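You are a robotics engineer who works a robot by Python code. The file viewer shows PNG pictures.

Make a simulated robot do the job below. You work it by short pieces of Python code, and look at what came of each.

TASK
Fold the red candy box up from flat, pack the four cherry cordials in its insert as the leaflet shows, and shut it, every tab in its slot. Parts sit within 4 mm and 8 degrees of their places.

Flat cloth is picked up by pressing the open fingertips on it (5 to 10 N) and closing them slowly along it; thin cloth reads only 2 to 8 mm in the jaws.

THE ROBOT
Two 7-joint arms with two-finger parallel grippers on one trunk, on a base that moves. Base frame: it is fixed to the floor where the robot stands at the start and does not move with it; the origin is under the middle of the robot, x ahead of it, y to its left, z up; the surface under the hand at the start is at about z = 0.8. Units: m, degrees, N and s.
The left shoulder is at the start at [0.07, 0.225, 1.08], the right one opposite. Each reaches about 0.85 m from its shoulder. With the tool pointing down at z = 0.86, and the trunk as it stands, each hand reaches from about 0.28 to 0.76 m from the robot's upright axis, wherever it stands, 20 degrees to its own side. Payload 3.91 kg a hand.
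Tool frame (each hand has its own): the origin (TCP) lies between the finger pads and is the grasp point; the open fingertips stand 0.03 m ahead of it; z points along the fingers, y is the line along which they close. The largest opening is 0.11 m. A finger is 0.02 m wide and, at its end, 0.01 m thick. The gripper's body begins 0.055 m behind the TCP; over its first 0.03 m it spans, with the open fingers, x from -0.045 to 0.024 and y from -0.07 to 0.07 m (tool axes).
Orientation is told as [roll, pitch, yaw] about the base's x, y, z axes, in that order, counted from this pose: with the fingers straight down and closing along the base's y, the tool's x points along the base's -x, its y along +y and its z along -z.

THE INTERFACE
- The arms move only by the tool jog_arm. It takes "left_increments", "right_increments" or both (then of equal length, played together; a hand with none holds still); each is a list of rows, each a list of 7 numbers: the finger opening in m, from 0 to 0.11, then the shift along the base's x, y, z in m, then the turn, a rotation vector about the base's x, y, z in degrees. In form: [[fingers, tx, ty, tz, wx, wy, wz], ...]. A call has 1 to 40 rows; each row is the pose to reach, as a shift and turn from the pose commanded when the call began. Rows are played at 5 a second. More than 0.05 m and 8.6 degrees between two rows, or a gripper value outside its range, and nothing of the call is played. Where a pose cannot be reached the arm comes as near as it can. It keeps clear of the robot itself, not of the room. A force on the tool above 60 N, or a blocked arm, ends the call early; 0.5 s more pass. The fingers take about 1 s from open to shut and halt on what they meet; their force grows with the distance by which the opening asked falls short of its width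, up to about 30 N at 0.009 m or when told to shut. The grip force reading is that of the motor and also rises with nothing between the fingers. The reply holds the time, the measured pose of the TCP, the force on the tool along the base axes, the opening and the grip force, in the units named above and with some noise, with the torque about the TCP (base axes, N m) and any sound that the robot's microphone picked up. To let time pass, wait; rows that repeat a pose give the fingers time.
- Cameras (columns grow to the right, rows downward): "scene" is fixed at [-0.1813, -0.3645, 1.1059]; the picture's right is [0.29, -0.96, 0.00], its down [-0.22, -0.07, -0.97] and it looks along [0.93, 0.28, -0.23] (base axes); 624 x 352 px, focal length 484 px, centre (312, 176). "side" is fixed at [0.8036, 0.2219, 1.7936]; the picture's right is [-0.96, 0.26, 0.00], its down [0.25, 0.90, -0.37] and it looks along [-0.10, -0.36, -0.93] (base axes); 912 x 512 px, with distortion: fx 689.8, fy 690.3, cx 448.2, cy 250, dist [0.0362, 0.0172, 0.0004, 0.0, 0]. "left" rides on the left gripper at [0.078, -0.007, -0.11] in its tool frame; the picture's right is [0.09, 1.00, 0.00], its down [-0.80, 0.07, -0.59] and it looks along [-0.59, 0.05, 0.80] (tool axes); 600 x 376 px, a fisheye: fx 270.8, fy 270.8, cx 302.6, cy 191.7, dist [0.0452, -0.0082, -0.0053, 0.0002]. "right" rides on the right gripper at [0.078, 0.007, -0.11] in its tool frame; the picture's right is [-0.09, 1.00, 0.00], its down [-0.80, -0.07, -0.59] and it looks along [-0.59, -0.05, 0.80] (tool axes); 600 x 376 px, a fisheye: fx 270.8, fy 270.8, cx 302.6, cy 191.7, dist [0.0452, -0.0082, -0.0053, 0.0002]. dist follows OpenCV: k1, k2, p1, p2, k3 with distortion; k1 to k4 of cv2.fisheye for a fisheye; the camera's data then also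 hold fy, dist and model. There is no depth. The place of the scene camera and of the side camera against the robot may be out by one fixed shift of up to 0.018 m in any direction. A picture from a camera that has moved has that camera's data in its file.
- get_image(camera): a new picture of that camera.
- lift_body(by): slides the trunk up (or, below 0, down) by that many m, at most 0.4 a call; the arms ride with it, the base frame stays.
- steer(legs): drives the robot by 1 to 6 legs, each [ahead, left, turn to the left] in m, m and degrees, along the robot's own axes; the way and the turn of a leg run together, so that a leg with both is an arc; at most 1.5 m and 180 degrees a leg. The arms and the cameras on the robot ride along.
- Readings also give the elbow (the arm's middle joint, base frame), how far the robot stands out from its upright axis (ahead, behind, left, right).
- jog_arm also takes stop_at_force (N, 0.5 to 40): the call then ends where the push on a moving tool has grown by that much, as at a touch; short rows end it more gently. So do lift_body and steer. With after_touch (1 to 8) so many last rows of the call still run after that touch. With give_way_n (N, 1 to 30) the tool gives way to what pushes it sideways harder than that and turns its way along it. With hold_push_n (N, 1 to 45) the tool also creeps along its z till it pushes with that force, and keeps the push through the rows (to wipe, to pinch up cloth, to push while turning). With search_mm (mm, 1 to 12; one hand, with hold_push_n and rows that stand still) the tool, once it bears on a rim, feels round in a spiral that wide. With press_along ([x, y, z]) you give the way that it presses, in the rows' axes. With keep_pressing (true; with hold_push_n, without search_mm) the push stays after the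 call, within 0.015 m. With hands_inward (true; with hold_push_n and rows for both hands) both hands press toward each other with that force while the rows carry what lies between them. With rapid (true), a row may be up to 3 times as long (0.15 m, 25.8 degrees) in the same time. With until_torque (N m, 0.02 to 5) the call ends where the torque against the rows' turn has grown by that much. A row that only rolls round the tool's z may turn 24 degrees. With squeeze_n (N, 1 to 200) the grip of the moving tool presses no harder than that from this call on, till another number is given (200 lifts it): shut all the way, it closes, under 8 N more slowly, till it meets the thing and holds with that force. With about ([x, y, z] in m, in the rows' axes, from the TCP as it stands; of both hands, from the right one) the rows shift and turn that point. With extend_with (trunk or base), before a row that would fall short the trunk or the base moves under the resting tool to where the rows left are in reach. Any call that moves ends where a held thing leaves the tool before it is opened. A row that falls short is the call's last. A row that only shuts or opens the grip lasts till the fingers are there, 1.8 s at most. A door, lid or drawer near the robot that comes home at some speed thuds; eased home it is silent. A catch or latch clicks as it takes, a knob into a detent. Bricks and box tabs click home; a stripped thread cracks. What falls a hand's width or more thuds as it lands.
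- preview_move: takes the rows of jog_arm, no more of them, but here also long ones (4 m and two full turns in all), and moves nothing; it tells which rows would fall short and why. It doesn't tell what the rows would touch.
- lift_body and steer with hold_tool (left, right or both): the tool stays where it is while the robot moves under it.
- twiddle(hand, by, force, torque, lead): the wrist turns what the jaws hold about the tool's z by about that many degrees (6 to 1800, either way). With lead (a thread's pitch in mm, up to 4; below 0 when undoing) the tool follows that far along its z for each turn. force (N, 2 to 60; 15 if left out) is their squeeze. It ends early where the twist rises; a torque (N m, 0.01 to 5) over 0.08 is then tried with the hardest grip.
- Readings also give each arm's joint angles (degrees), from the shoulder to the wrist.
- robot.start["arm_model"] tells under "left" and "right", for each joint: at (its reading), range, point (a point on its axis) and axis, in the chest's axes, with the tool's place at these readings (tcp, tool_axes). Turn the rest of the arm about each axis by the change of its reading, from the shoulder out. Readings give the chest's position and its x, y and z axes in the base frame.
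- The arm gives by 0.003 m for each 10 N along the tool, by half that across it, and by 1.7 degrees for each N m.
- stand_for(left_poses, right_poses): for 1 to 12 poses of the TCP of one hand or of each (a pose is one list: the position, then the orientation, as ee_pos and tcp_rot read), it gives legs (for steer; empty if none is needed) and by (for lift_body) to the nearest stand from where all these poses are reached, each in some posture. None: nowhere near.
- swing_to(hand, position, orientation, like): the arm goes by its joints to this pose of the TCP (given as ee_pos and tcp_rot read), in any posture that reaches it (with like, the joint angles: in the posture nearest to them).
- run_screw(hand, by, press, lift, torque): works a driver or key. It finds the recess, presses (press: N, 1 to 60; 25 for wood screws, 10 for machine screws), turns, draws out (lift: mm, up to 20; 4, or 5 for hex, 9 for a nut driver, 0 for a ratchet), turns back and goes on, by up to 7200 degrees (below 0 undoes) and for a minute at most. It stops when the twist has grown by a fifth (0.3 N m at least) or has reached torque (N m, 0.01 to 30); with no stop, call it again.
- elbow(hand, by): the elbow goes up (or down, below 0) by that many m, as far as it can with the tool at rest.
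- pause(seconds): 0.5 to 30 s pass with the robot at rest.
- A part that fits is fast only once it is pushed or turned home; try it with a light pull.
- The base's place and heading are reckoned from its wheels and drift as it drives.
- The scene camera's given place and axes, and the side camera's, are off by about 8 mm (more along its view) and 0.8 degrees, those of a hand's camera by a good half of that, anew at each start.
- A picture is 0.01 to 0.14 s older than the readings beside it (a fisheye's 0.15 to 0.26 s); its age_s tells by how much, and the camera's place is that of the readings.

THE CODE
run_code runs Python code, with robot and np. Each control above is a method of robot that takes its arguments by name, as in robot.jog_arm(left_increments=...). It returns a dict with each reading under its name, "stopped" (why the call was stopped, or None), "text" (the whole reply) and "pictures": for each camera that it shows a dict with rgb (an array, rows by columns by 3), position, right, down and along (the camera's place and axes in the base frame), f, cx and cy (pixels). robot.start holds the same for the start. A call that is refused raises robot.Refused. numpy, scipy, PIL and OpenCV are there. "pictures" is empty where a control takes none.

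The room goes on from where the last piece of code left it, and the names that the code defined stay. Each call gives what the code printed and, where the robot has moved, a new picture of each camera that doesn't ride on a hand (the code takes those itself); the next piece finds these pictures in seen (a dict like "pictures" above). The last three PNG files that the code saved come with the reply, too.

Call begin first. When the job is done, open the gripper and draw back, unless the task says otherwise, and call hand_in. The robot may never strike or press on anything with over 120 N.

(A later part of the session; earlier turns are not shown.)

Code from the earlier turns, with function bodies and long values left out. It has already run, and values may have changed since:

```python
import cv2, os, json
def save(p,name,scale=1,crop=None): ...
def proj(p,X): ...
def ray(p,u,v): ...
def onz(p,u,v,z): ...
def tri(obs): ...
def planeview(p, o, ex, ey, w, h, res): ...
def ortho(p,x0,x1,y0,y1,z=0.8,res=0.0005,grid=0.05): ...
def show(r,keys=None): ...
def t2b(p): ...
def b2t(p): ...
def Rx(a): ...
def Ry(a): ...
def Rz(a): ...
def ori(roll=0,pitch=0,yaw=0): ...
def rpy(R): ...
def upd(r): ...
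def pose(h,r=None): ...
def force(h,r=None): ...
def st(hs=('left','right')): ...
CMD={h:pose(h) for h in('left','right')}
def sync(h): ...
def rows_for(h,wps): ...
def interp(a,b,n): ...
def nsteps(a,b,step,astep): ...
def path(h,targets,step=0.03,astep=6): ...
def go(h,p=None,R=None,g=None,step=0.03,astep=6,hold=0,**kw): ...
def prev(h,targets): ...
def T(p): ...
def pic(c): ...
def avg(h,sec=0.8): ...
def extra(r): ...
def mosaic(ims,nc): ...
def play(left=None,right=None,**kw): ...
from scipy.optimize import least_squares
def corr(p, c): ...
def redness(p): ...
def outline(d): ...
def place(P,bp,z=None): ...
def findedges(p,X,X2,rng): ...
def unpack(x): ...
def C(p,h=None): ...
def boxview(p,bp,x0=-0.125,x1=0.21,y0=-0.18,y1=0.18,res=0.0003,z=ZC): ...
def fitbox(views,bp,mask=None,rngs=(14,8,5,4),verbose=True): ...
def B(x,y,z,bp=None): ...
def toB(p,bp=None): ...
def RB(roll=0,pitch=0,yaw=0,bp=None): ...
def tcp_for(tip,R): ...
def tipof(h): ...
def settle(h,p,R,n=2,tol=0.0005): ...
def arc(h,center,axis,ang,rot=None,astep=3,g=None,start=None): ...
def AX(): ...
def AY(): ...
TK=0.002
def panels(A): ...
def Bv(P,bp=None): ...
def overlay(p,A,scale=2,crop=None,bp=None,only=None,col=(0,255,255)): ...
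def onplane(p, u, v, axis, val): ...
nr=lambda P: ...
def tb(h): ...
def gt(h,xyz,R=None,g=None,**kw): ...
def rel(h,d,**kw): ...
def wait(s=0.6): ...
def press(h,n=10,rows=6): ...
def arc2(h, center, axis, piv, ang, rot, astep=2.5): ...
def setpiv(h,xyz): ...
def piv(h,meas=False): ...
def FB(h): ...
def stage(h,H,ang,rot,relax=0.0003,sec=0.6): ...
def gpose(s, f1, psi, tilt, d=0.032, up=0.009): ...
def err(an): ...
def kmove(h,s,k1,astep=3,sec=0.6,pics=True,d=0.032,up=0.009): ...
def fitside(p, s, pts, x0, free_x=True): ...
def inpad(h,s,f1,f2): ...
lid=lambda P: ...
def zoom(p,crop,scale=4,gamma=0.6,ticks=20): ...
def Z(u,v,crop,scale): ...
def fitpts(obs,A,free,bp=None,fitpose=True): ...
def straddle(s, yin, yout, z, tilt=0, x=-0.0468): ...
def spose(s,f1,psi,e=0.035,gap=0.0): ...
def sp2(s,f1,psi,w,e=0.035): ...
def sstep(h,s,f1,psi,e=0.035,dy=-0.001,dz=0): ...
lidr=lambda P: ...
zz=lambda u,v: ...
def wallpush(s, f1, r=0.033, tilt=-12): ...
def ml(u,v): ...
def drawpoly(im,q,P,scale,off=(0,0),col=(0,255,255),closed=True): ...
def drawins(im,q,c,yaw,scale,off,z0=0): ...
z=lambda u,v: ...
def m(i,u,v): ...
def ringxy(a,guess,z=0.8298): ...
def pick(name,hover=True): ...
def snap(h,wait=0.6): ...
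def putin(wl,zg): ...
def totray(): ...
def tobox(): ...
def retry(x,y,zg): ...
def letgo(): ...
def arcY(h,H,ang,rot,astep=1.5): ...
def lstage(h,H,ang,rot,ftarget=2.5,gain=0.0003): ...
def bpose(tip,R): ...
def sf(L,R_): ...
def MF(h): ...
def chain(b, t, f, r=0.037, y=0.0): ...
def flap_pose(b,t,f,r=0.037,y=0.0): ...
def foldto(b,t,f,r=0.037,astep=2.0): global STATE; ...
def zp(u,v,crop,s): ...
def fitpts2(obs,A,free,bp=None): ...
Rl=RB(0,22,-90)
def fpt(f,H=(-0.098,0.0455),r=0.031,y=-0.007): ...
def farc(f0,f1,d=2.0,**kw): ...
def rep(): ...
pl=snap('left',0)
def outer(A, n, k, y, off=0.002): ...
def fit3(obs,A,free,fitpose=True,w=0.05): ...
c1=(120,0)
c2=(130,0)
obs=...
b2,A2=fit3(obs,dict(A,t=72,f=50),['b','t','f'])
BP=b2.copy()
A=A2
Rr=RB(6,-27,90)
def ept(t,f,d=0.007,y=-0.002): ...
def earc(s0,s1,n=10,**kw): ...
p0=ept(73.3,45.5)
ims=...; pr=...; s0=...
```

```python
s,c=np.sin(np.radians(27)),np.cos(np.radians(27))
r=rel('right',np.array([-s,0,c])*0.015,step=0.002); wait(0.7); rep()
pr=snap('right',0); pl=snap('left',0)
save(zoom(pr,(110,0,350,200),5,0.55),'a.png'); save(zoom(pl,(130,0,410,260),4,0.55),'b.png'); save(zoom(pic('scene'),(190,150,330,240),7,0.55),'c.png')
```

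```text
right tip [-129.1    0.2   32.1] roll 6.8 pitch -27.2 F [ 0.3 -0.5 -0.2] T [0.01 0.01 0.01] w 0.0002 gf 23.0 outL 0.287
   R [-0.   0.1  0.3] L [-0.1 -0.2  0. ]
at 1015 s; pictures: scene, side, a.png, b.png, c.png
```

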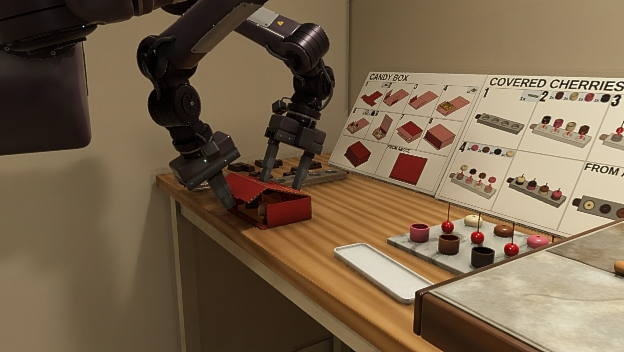

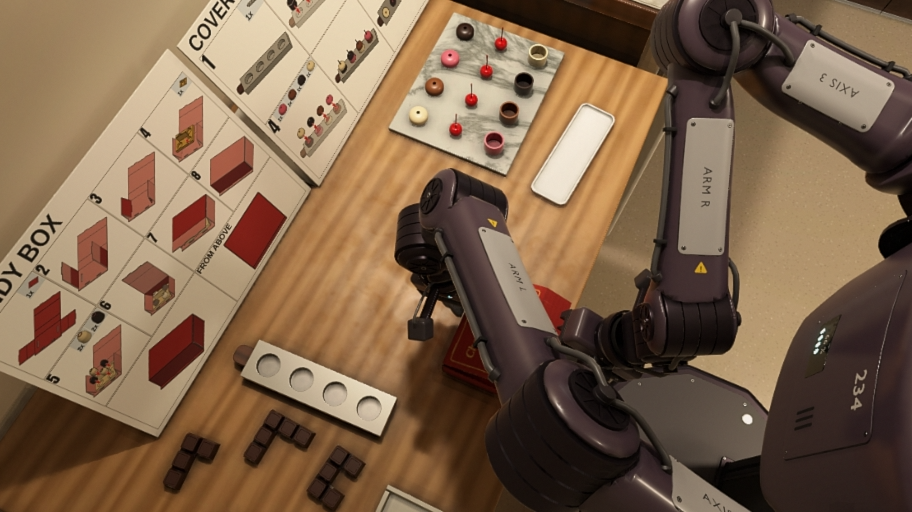

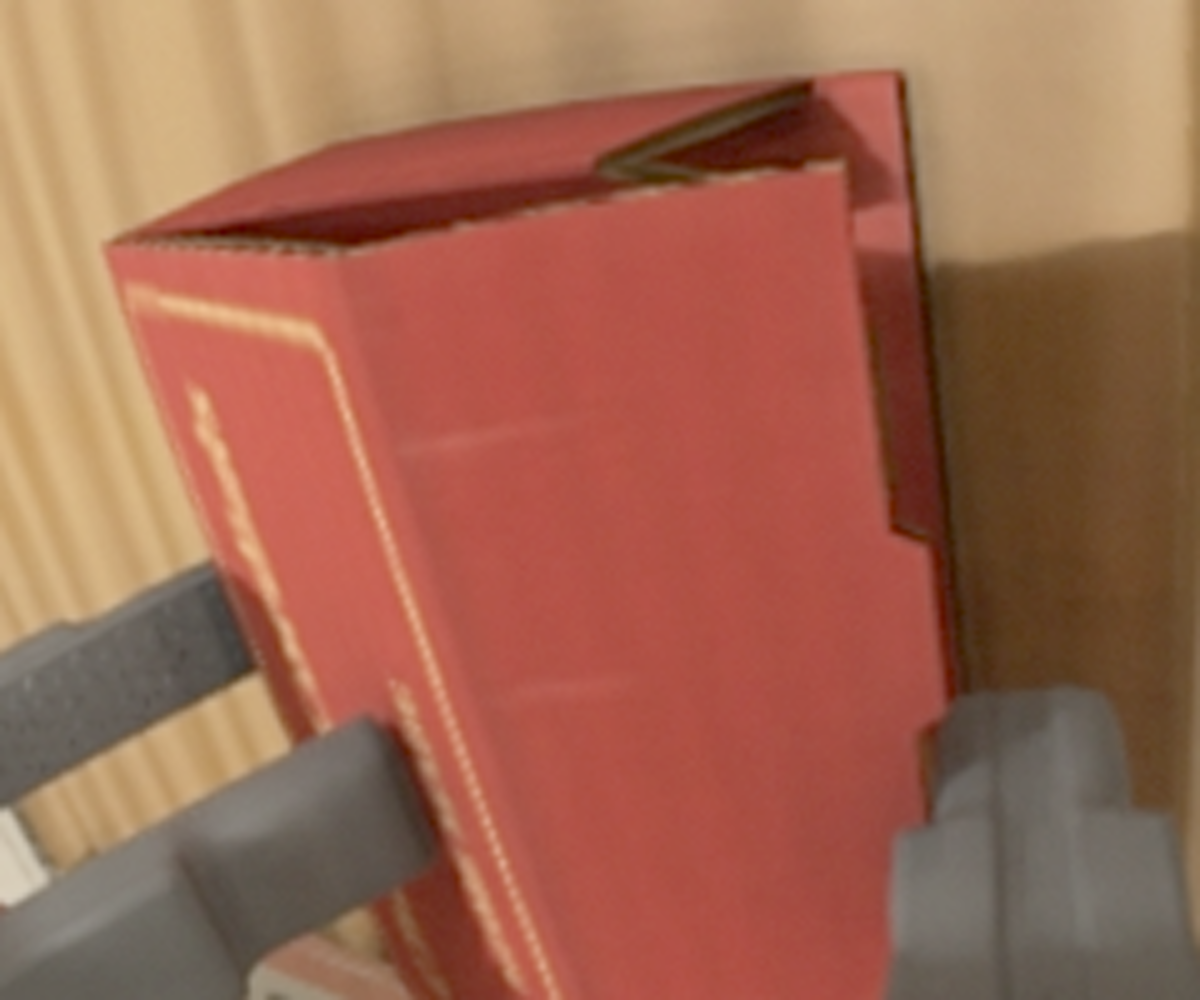

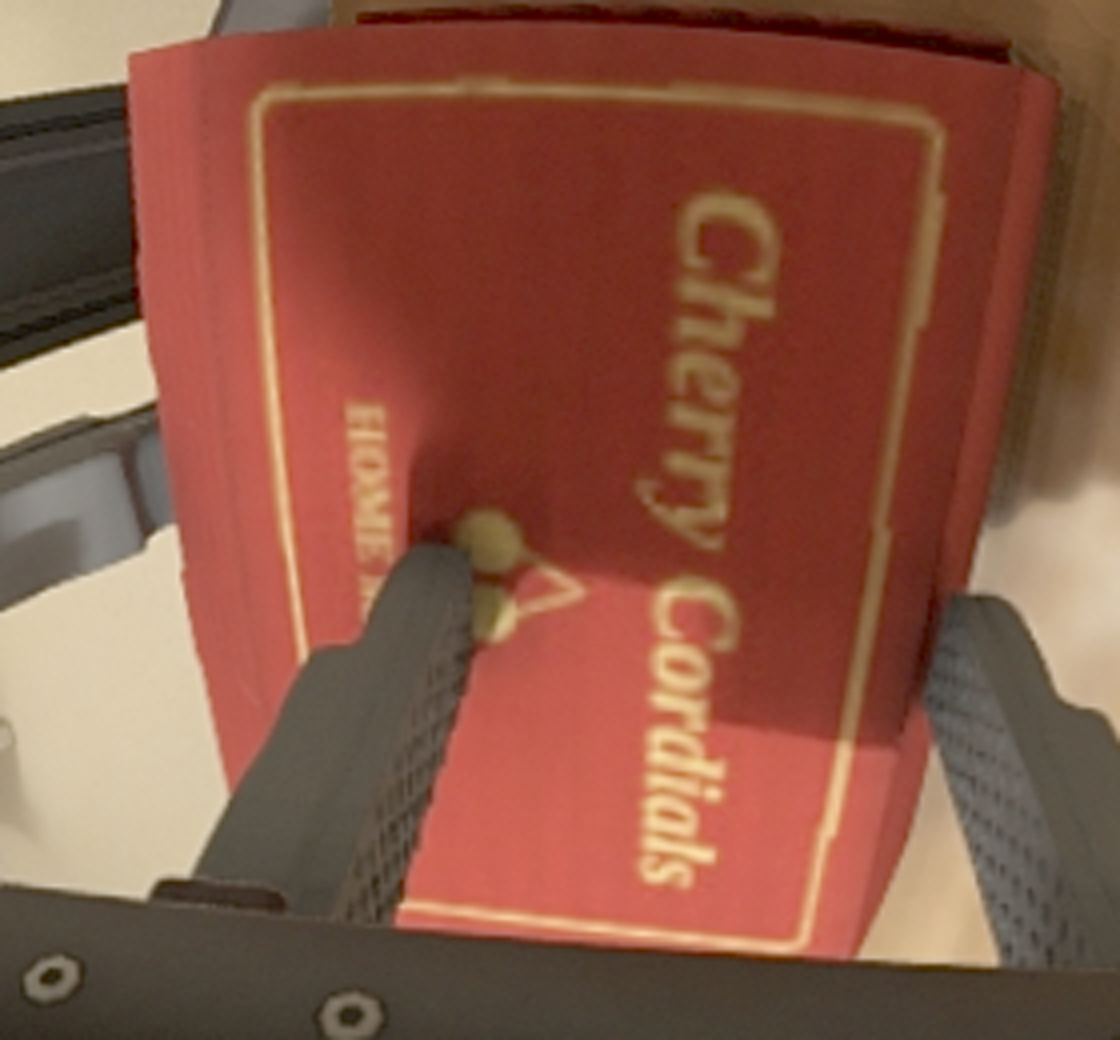

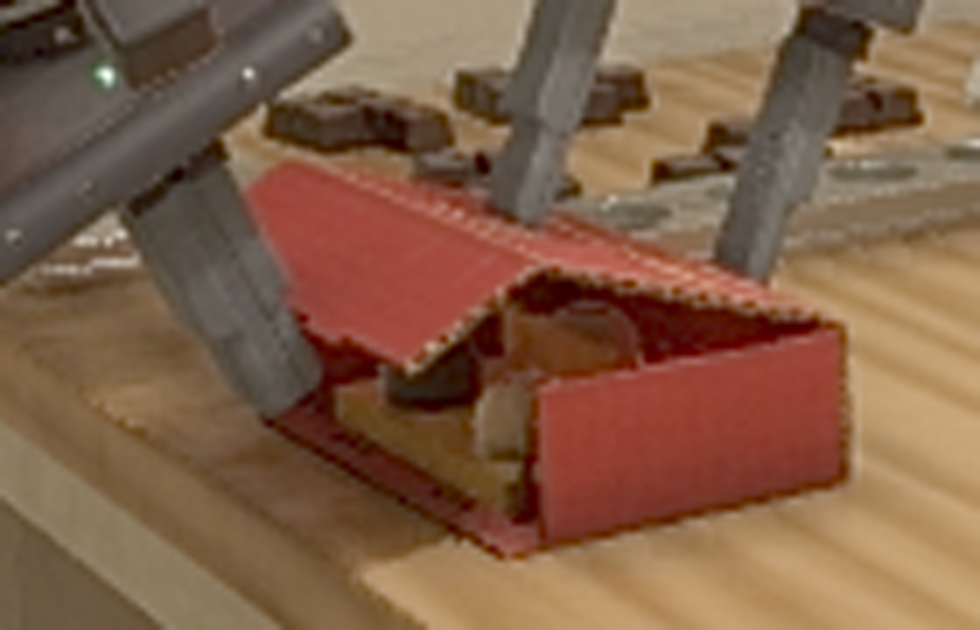

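```python
c1=(110,0)
obs=[(pr,(-.1055,-.0745,.002),zp(897,72,c1,5)),(pr,(0.0,-.0745,0.001),zp(335,146,c1,5)),(pr,('t',0.0,-.074),zp(107,247,c1,5)),
(pr,('f',0.0,-.074),zp(335,257,c1,5)),(pr,('f',.0425,-.074),zp(843,168,c1,5)),(pr,('f',.0425,-.041),zp(890,533,c1,5)),(pr,('f',.0425,-.019),zp(915,738,c1,5)),
(pl,('f',.0425,.074),zp(129,55,c2,4)),(pl,('f',0.0,.074),zp(193,43,c2,4)),(pl,('t',0.0,.074),zp(1024,67,c2,4))]
b2,A2=fit3(obs,A,['b','t','f'])
BP=b2.copy(); A=A2; print(BP,np.degrees(BP[2])); tb('left'); tb('right')
print('edge',np.round(outer(A2,'f',.0425,0)*1000,1),'hinge',np.round(outer(A2,'f',0,0,0)*1000,1))
for s in[(A['t'],A['f']),(73,60),(73,75),(73,90),(73,102)]: print(s,np.round(ept(*s)*1000,1),np.round(outer(dict(A,t=s[0],f=s[1]),'f',.0425,0)*1000,1))
```

```text
dpose [ 3.9  0.2 -0.2] {'b': 90.6, 't': 72.7, 'f': 46.2} res [-0.   1.  -0.1 -1.  -4.7 -0.8  1.3 -0.6  0.1 -0.3 -0.6 -0.2 -0.7 -0.9
 -1.3 -2.4 -1.6 -3.   0.2 -0.3]
[0.58264813 0.41860413 0.00500416] 0.2867170598671992
left tip [-29.4  -5.   54.6] roll 0.0 pitch 22.2 F [ 0.2  1.3 -1. ] T [-0.   -0.01  0.01] w 0.0662 gf 0.0 outL 0.287
right tip [-133.1   -0.4   32.1] roll 6.9 pitch -27.1 F [ 0.3 -0.5 -0.2] T [0.01 0.01 0.01] w 0.0002 gf 23.0 outL 0.287
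edge [-131.2    0.    56.4] hinge [-93.2   0.   75.6]
(np.float64(72.66532989945668), np.float64(46.23959239133476)) [-137.4   -2.    45.4] [-131.2    0.    56.4]
(73, 60) [-131.7   -2.    36.2] [-125.6    0.    47.2]
(73, 75) [-123.4   -2.    28.8] [-117.3    0.    39.8]
(73, 90) [-113.5   -2.    23.8] [-107.3    0.    34.8]
(73, 102) [-104.9   -2.    21.8] [-98.7   0.   32.8]
at 1015 s; pictures: none, as the robot has not moved
```

```python
p0=ept(72.7,46.2,d=0.007)
gt('right',ept(72.7,46.2,d=0.02)+[-0.004,0,0],Rr,step=0.004); gt('right',p0+[-0.003,0,0],Rr,step=0.004); settle('right',*CMD['right'])
ims=[]; s0=(72.7,46.2)
for s in[(73.2,68),(73.5,88)]:
    r=play(right=earc(s0,s,n=12)); s0=s; wait(0.7); rep(); pr=snap('right',0)
    ims+=[overlay(pr,dict(A,t=s[0],f=s[1]),2,(130,0,430,188)),cv2.resize(zoom(pic('scene'),(190,160,320,241),4,0.6),(600,376))]
    if r.get('stopped') or r['short'] or np.linalg.norm(MF('right'))>8: break
save(mosaic(ims,2),'a.png',1.3); tb('left')
```

```text
right tip [-128.    -1.6   32.3] roll 6.9 pitch -27.0 F [-1.8  0.2 -0.2] T [0.   0.01 0.02] w 0.0002 gf 23.6 outL 0.287
   R [-1.6 -0.2  0.3] L [ 1.9 -0.2 -0.1]
right tip [-115.6   -0.7   24. ] roll 6.9 pitch -26.9 F [-2.3 -0.2 -1.7] T [-0.02  0.02  0.03] w 0.0002 gf 23.6 outL 0.287
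   R [-2.6  0.6 -0.9] L [ 2.8 -0.4  1. ]
left tip [-28.6  -5.7  54.6] roll 0.0 pitch 22.1 F [ 3.7 -0.1  0.9] T [-0.01 -0.07  0.04] w 0.0664 gf 1.4 outL 0.287
at 1026 s; pictures: scene, side, a.png
```

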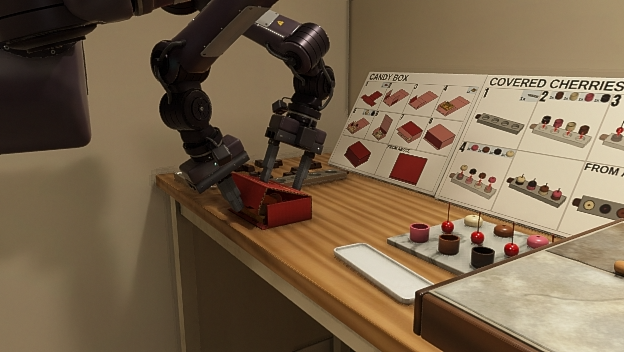

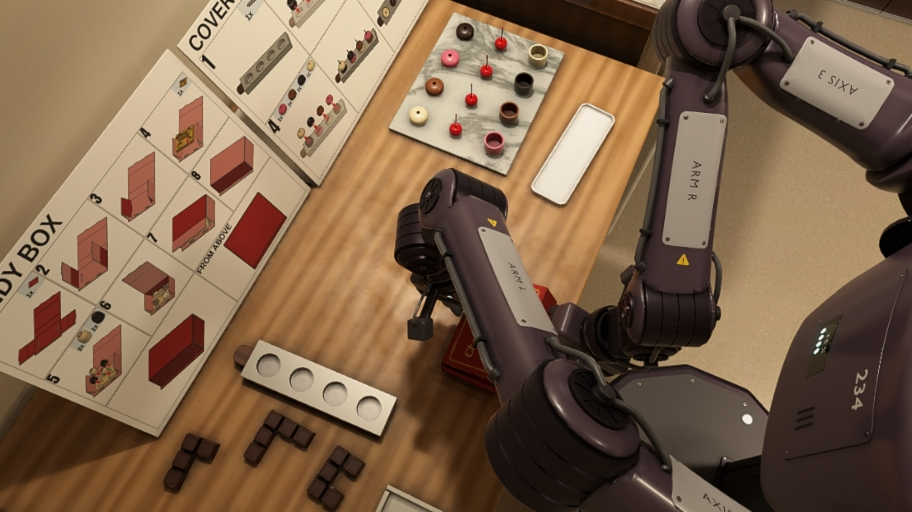

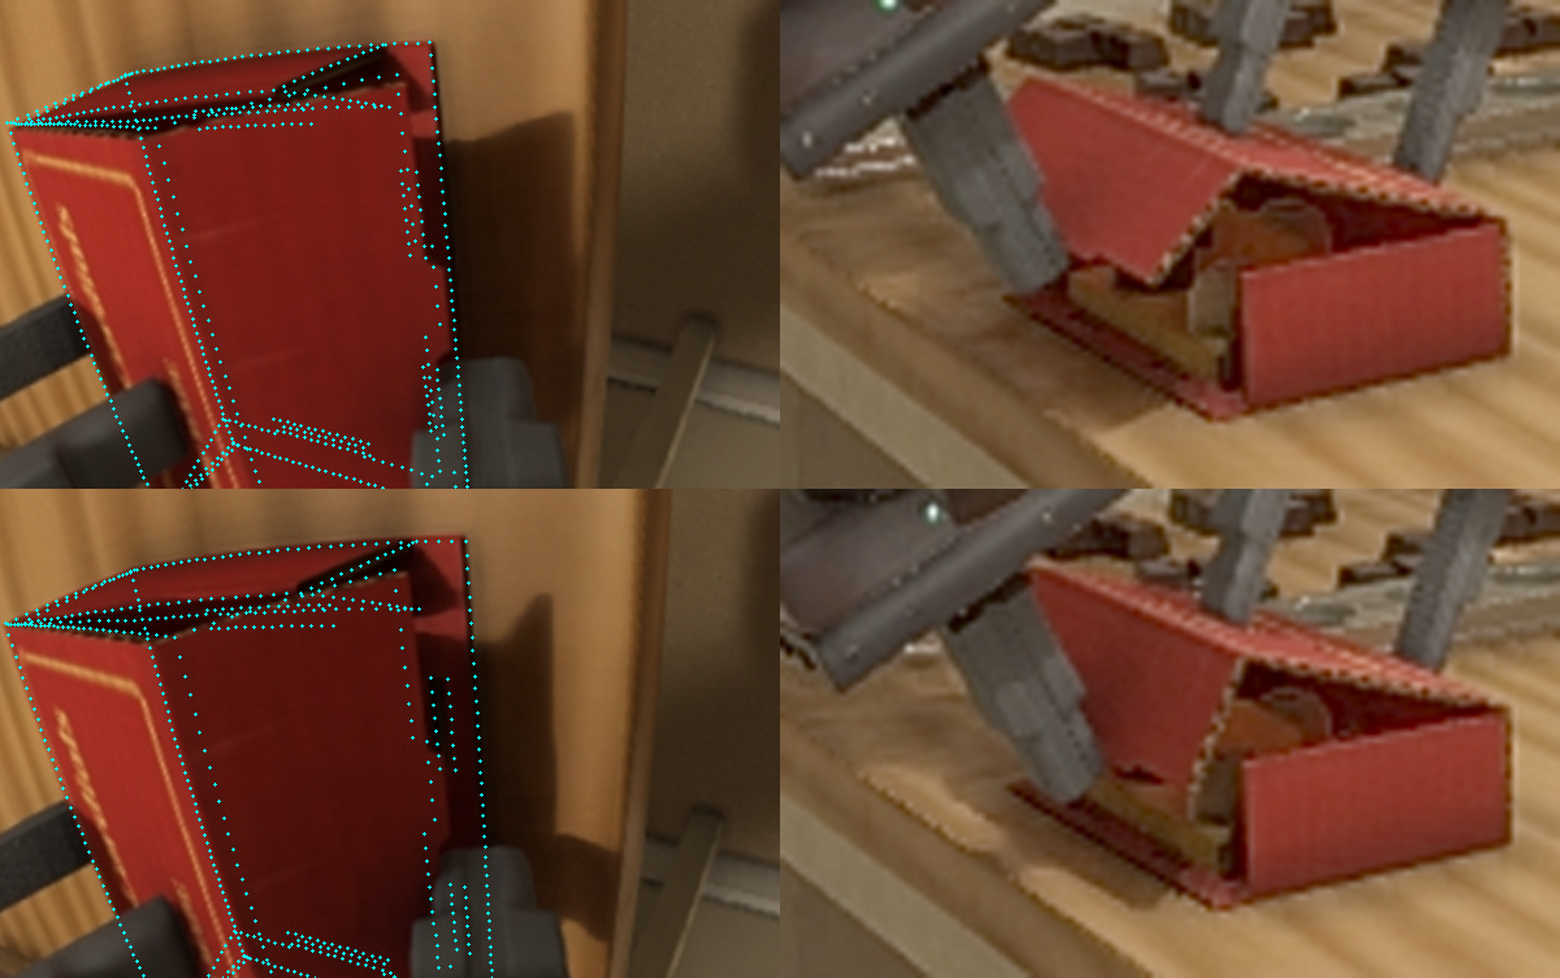

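```python
ims=[]
for s in[(74,97),(74,102)]:
    r=play(right=earc(s0,s,n=6)); s0=s; wait(0.7); rep(); pr=snap('right',0)
    ims+=[zoom(pr,(180,0,380,125),3,0.55),cv2.resize(zoom(pic('scene'),(190,160,320,241),4,0.6),(600,375))]
    if r.get('stopped') or r['short'] or np.linalg.norm(MF('right'))>5: break
save(mosaic(ims,2),'a.png',1.3); tb('left')
```

```text
right tip [-109.7   -0.7   21.1] roll 6.9 pitch -26.9 F [-2.3  1.6 -1.8] T [0.   0.04 0.05] w 0.0002 gf 23.7 outL 0.287
   R [-2.5  1.2 -1.2] L [ 2.6 -0.8  1.2]
right tip [-105.    -1.6   21.5] roll 6.9 pitch -26.9 F [-2.   1.1 -1.9] T [-0.04  0.06  0.02] w 0.0002 gf 23.1 outL 0.287
   R [-2.5  1.2 -1.3] L [ 2.6 -0.7  1.7]
left tip [-29.2  -5.8  54.9] roll 0.0 pitch 22.4 F [ 2.3 -0.8  1.9] T [-0.03  0.04  0.04] w 0.0664 gf 1.3 outL 0.287
at 1031 s; pictures: scene, side, a.png
```

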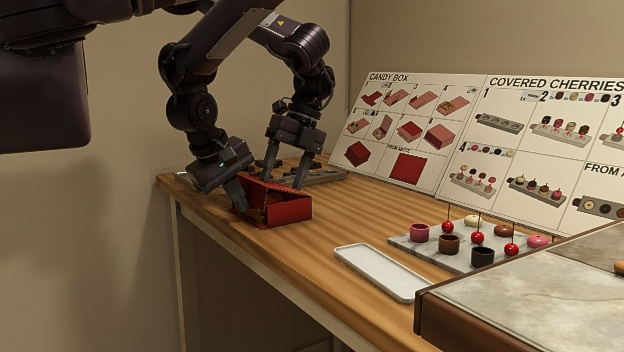

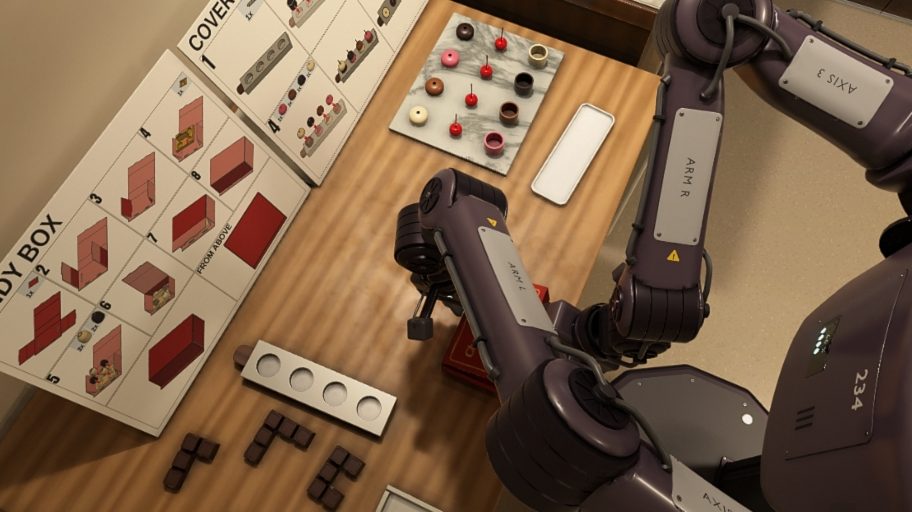

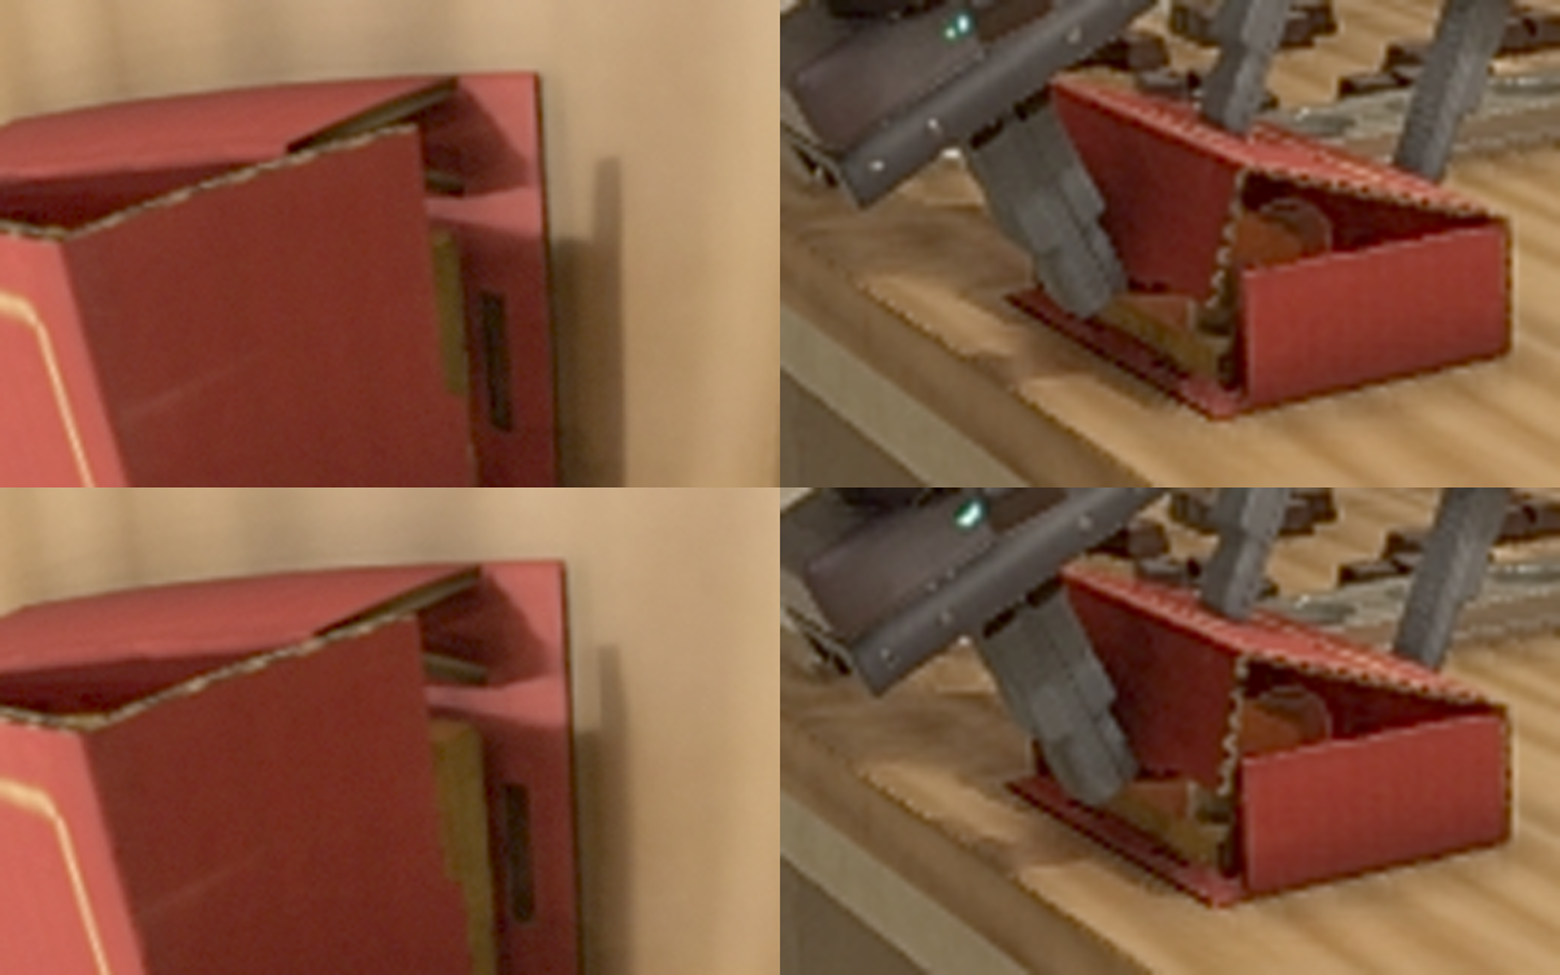

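```python
ims=[]
for k in range(4):
    r=rel('right',[0.0015,0,-0.0002],step=0.0008); wait(0.7); rep()
    if MF('right')[0]<-3.8: break
pr=snap('right',0); save(zoom(pr,(150,0,390,200),5,0.55),'a.png'); save(zoom(pic('scene'),(190,150,330,240),7,0.55),'c.png'); tb('left')
```

```text
right tip [-102.6   -2.5   20.2] roll 6.8 pitch -26.8 F [-1.7  0.9 -1.1] T [-0.    0.04  0.06] w 0.0002 gf 23.4 outL 0.287
   R [-2.3  0.6 -1.9] L [ 2.2 -0.8  2.2]
right tip [-101.9   -1.2   20.5] roll 6.8 pitch -26.8 F [-1.9 -0.8 -1.9] T [-0.04  0.07  0.05] w 0.0002 gf 23.7 outL 0.287
   R [-2.  -0.5 -1.6] L [ 2.  -0.5  2.7]
right tip [-100.5   -2.    21.2] roll 6.8 pitch -26.8 F [-1.8  1.  -2.5] T [-0.02  0.06  0.  ] w 0.0002 gf 23.3 outL 0.287
   R [-2.   0.6 -2. ] L [ 2.  -0.3  2.7]
right tip [-99.9  -1.4  20.5] roll 6.6 pitch -27.0 F [-5.1  0.6 -1.3] T [-0.01  0.08 -0.02] w 0.0002 gf 23.6 outL 0.287
   R [-3.9  0.6 -1.8] L [ 3.5 -0.5  2.3]
left tip [-28.7  -5.5  54.9] roll 0.1 pitch 22.2 F [ 4.2 -0.2  2.7] T [ 0.03 -0.02  0.  ] w 0.0664 gf 1.1 outL 0.287
at 1037 s; pictures: scene, side, a.png, c.png
```

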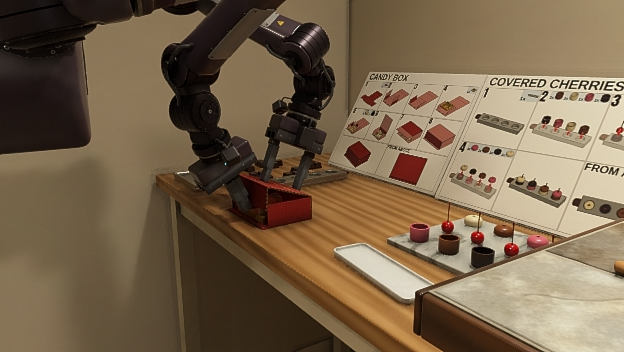

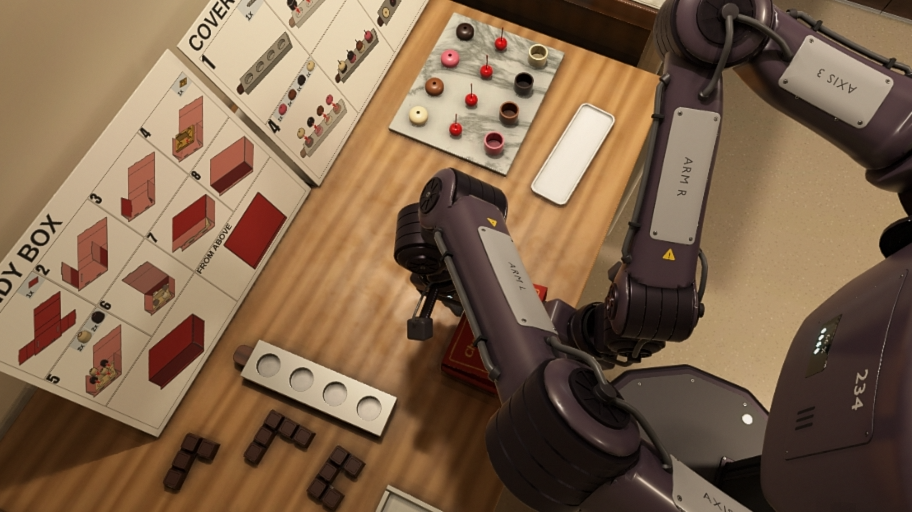

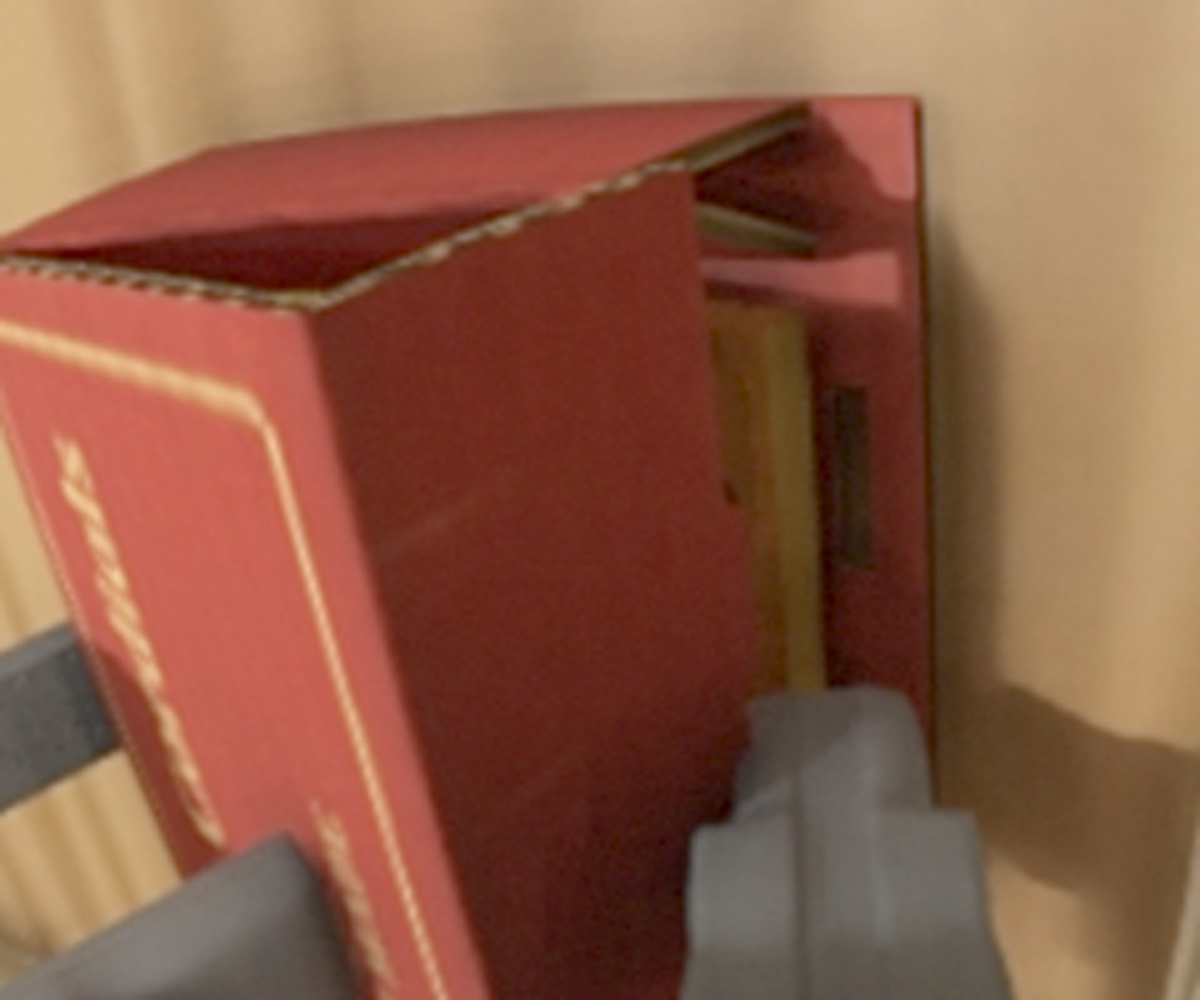

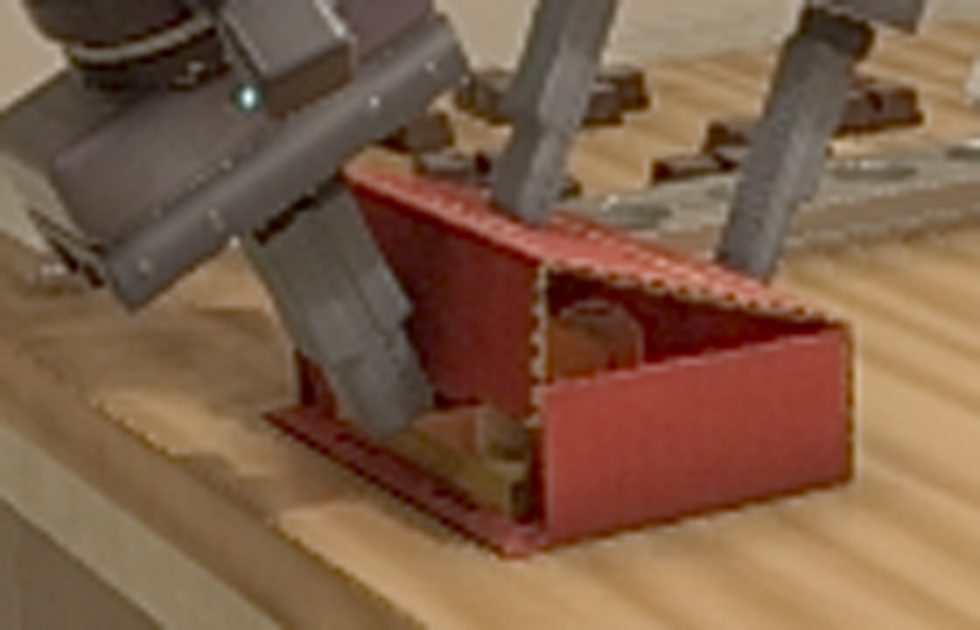

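```python
r=gt('right',(-0.118,-0.002,0.024),step=0.002); r=gt('right',(-0.135,-0.002,0.024),step=0.004); wait(0.5); rep()
ims=[zoom(pic('scene'),(190,160,320,241),5,0.6)]
r=gt('left',(-0.0288,-0.004,0.0415),Rl,step=0.002); wait(0.7); tb('left'); rep()
ims.append(zoom(pic('scene'),(190,160,320,241),5,0.6))
pr=snap('right',0); save(zoom(pr,(110,0,350,200),5,0.55),'a.png'); save(mosaic(ims,2),'c.png'); save(overlay(pr,dict(A,t=83,f=80),3,(110,0,410,200)),'b.png')
```

```text
right tip [-134.9   -3.3   26.1] roll 6.8 pitch -27.3 F [-0.8 -0.6 -0.3] T [-0.   -0.01 -0.02] w 0.0002 gf 23.5 outL 0.287
   R [ 0.2  0.1 -0.1] L [ 0.5  0.3 -0.1]
left tip [-29.6  -6.   42.5] roll 0.1 pitch 22.2 F [ 0.4  0.3 -0.3] T [-0.    0.04 -0.01] w 0.0661 gf 0.3 outL 0.287
right tip [-134.9   -3.3   26.1] roll 6.8 pitch -27.3 F [ 0.1 -0.  -0.2] T [-0.03 -0.06 -0.01] w 0.0002 gf 23.2 outL 0.287
   R [ 0.1 -0.2 -0.2] L [0.1 0.6 0.8]
at 1043 s; pictures: scene, side, a.png, c.png, b.png
```

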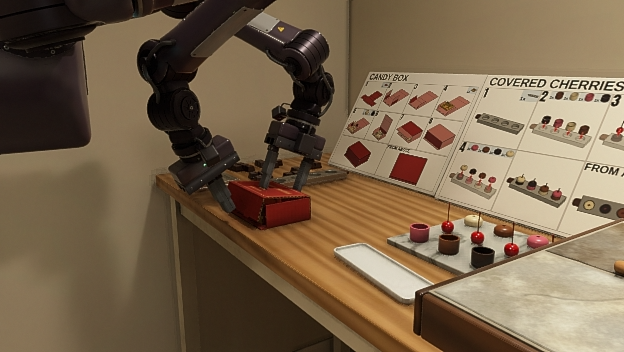

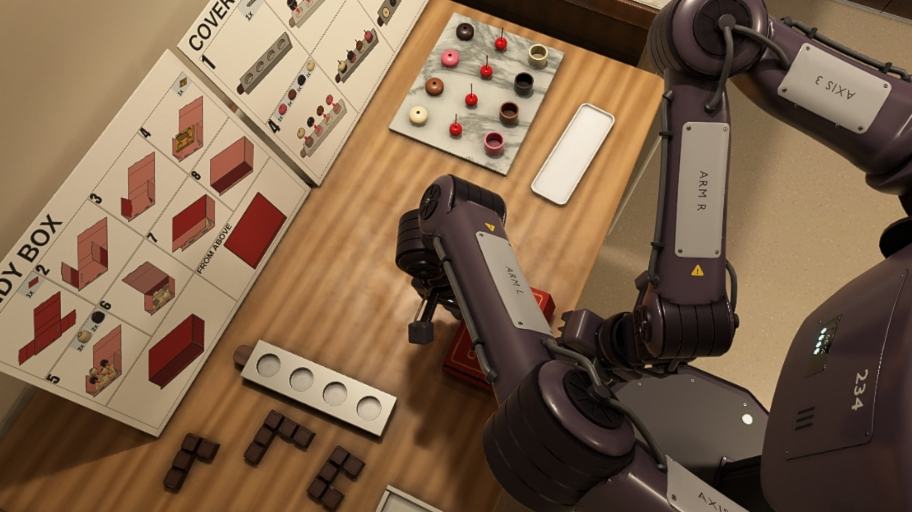

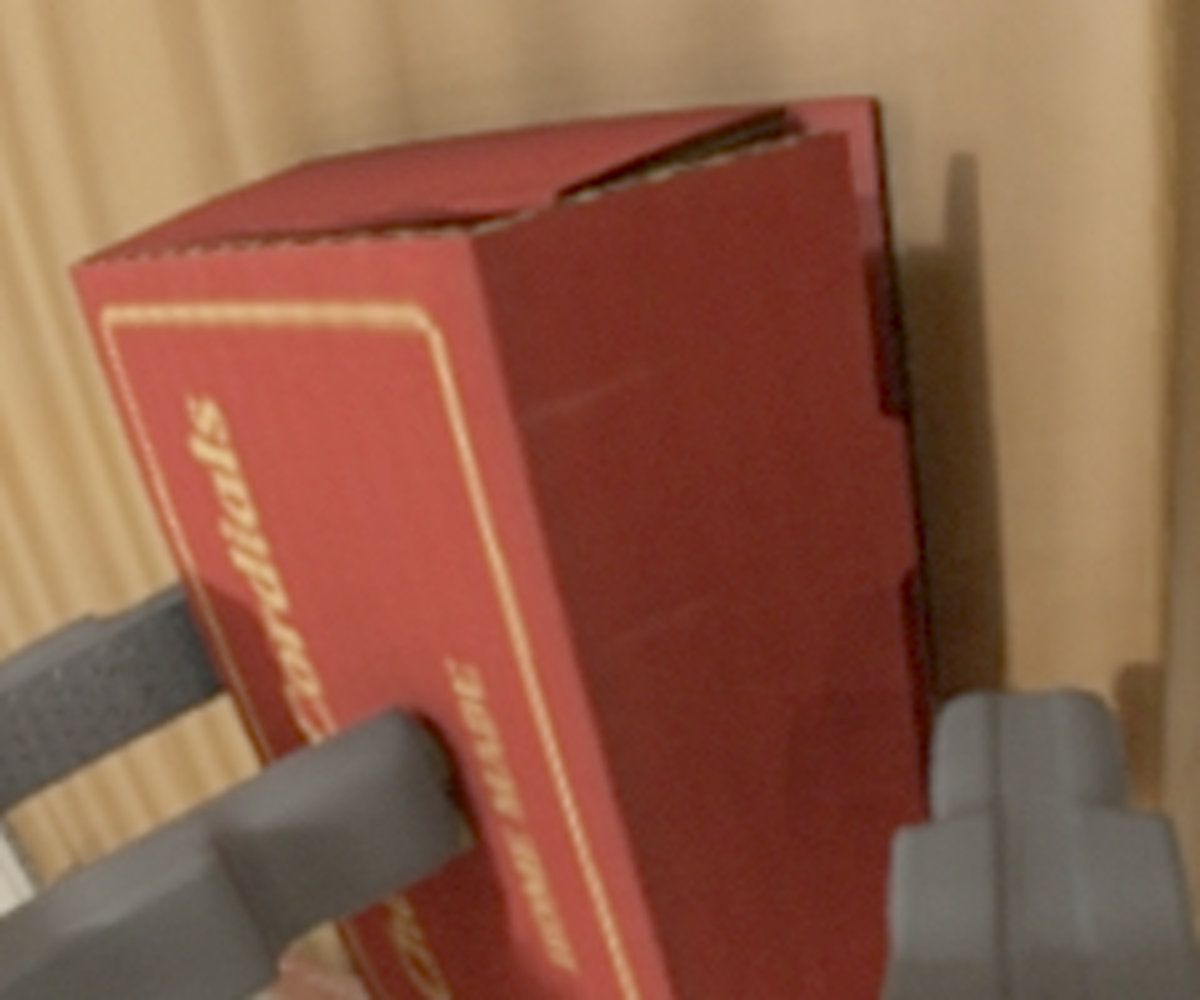

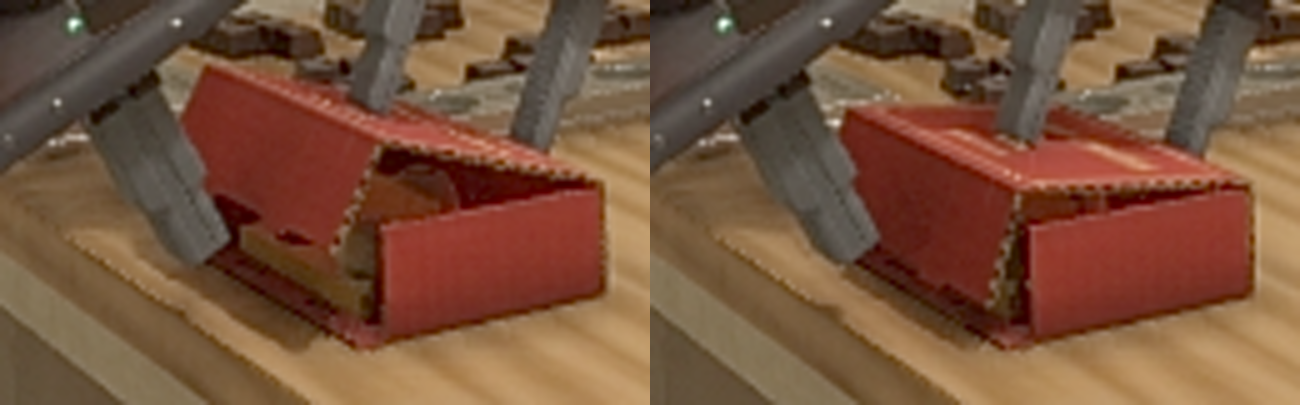

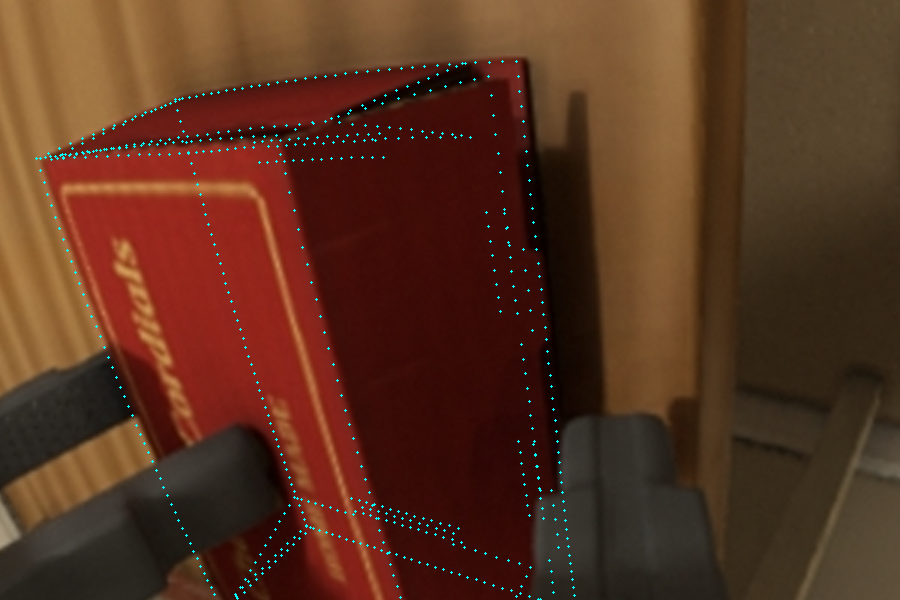

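```python
gt('right',(-0.122,-0.002,0.0235),step=0.003)
ims=[]
for x in(-0.112,-0.108,-0.106):
    r=gt('right',(x,-0.002,0.0225),step=0.001); wait(0.7); rep()
    pr=snap('right',0); ims.append(zoom(pr,(200,0,360,160),3,0.5))
    if MF('right')[0]<-4: break
save(mosaic(ims,3),'a.png'); save(zoom(pic('scene'),(205,165,320,235),8,0.55),'c.png'); tb('left')
```

```text
right tip [-112.2   -1.3   22.4] roll 6.7 pitch -27.0 F [-0.4  0.3 -0.5] T [ 0.03  0.01 -0.01] w 0.0002 gf 23.4 outL 0.287
   R [-1.5  0.4  0.2] L [0.4 0.1 0.2]
right tip [-107.4   -0.9   23.8] roll 6.7 pitch -27.0 F [-2.4  0.4 -0.9] T [ 0.03  0.05 -0.03] w 0.0002 gf 23.5 outL 0.287
   R [-1.8  0.3 -1.4] L [2.3 0.3 1.4]
right tip [-107.6   -1.5   23.3] roll 6.7 pitch -27.0 F [-3.5 -0.3  0.1] T [ 0.    0.08 -0.04] w 0.0002 gf 23.6 outL 0.287
   R [-3.  -0.2 -0.1] L [2.4 0.3 0.7]
left tip [-27.7  -5.7  42.1] roll 0.0 pitch 22.2 F [3.1 0.9 0.7] T [ 0.03 -0.03  0.04] w 0.0662 gf 0.6 outL 0.287
at 1051 s; pictures: scene, side, a.png, c.png
```

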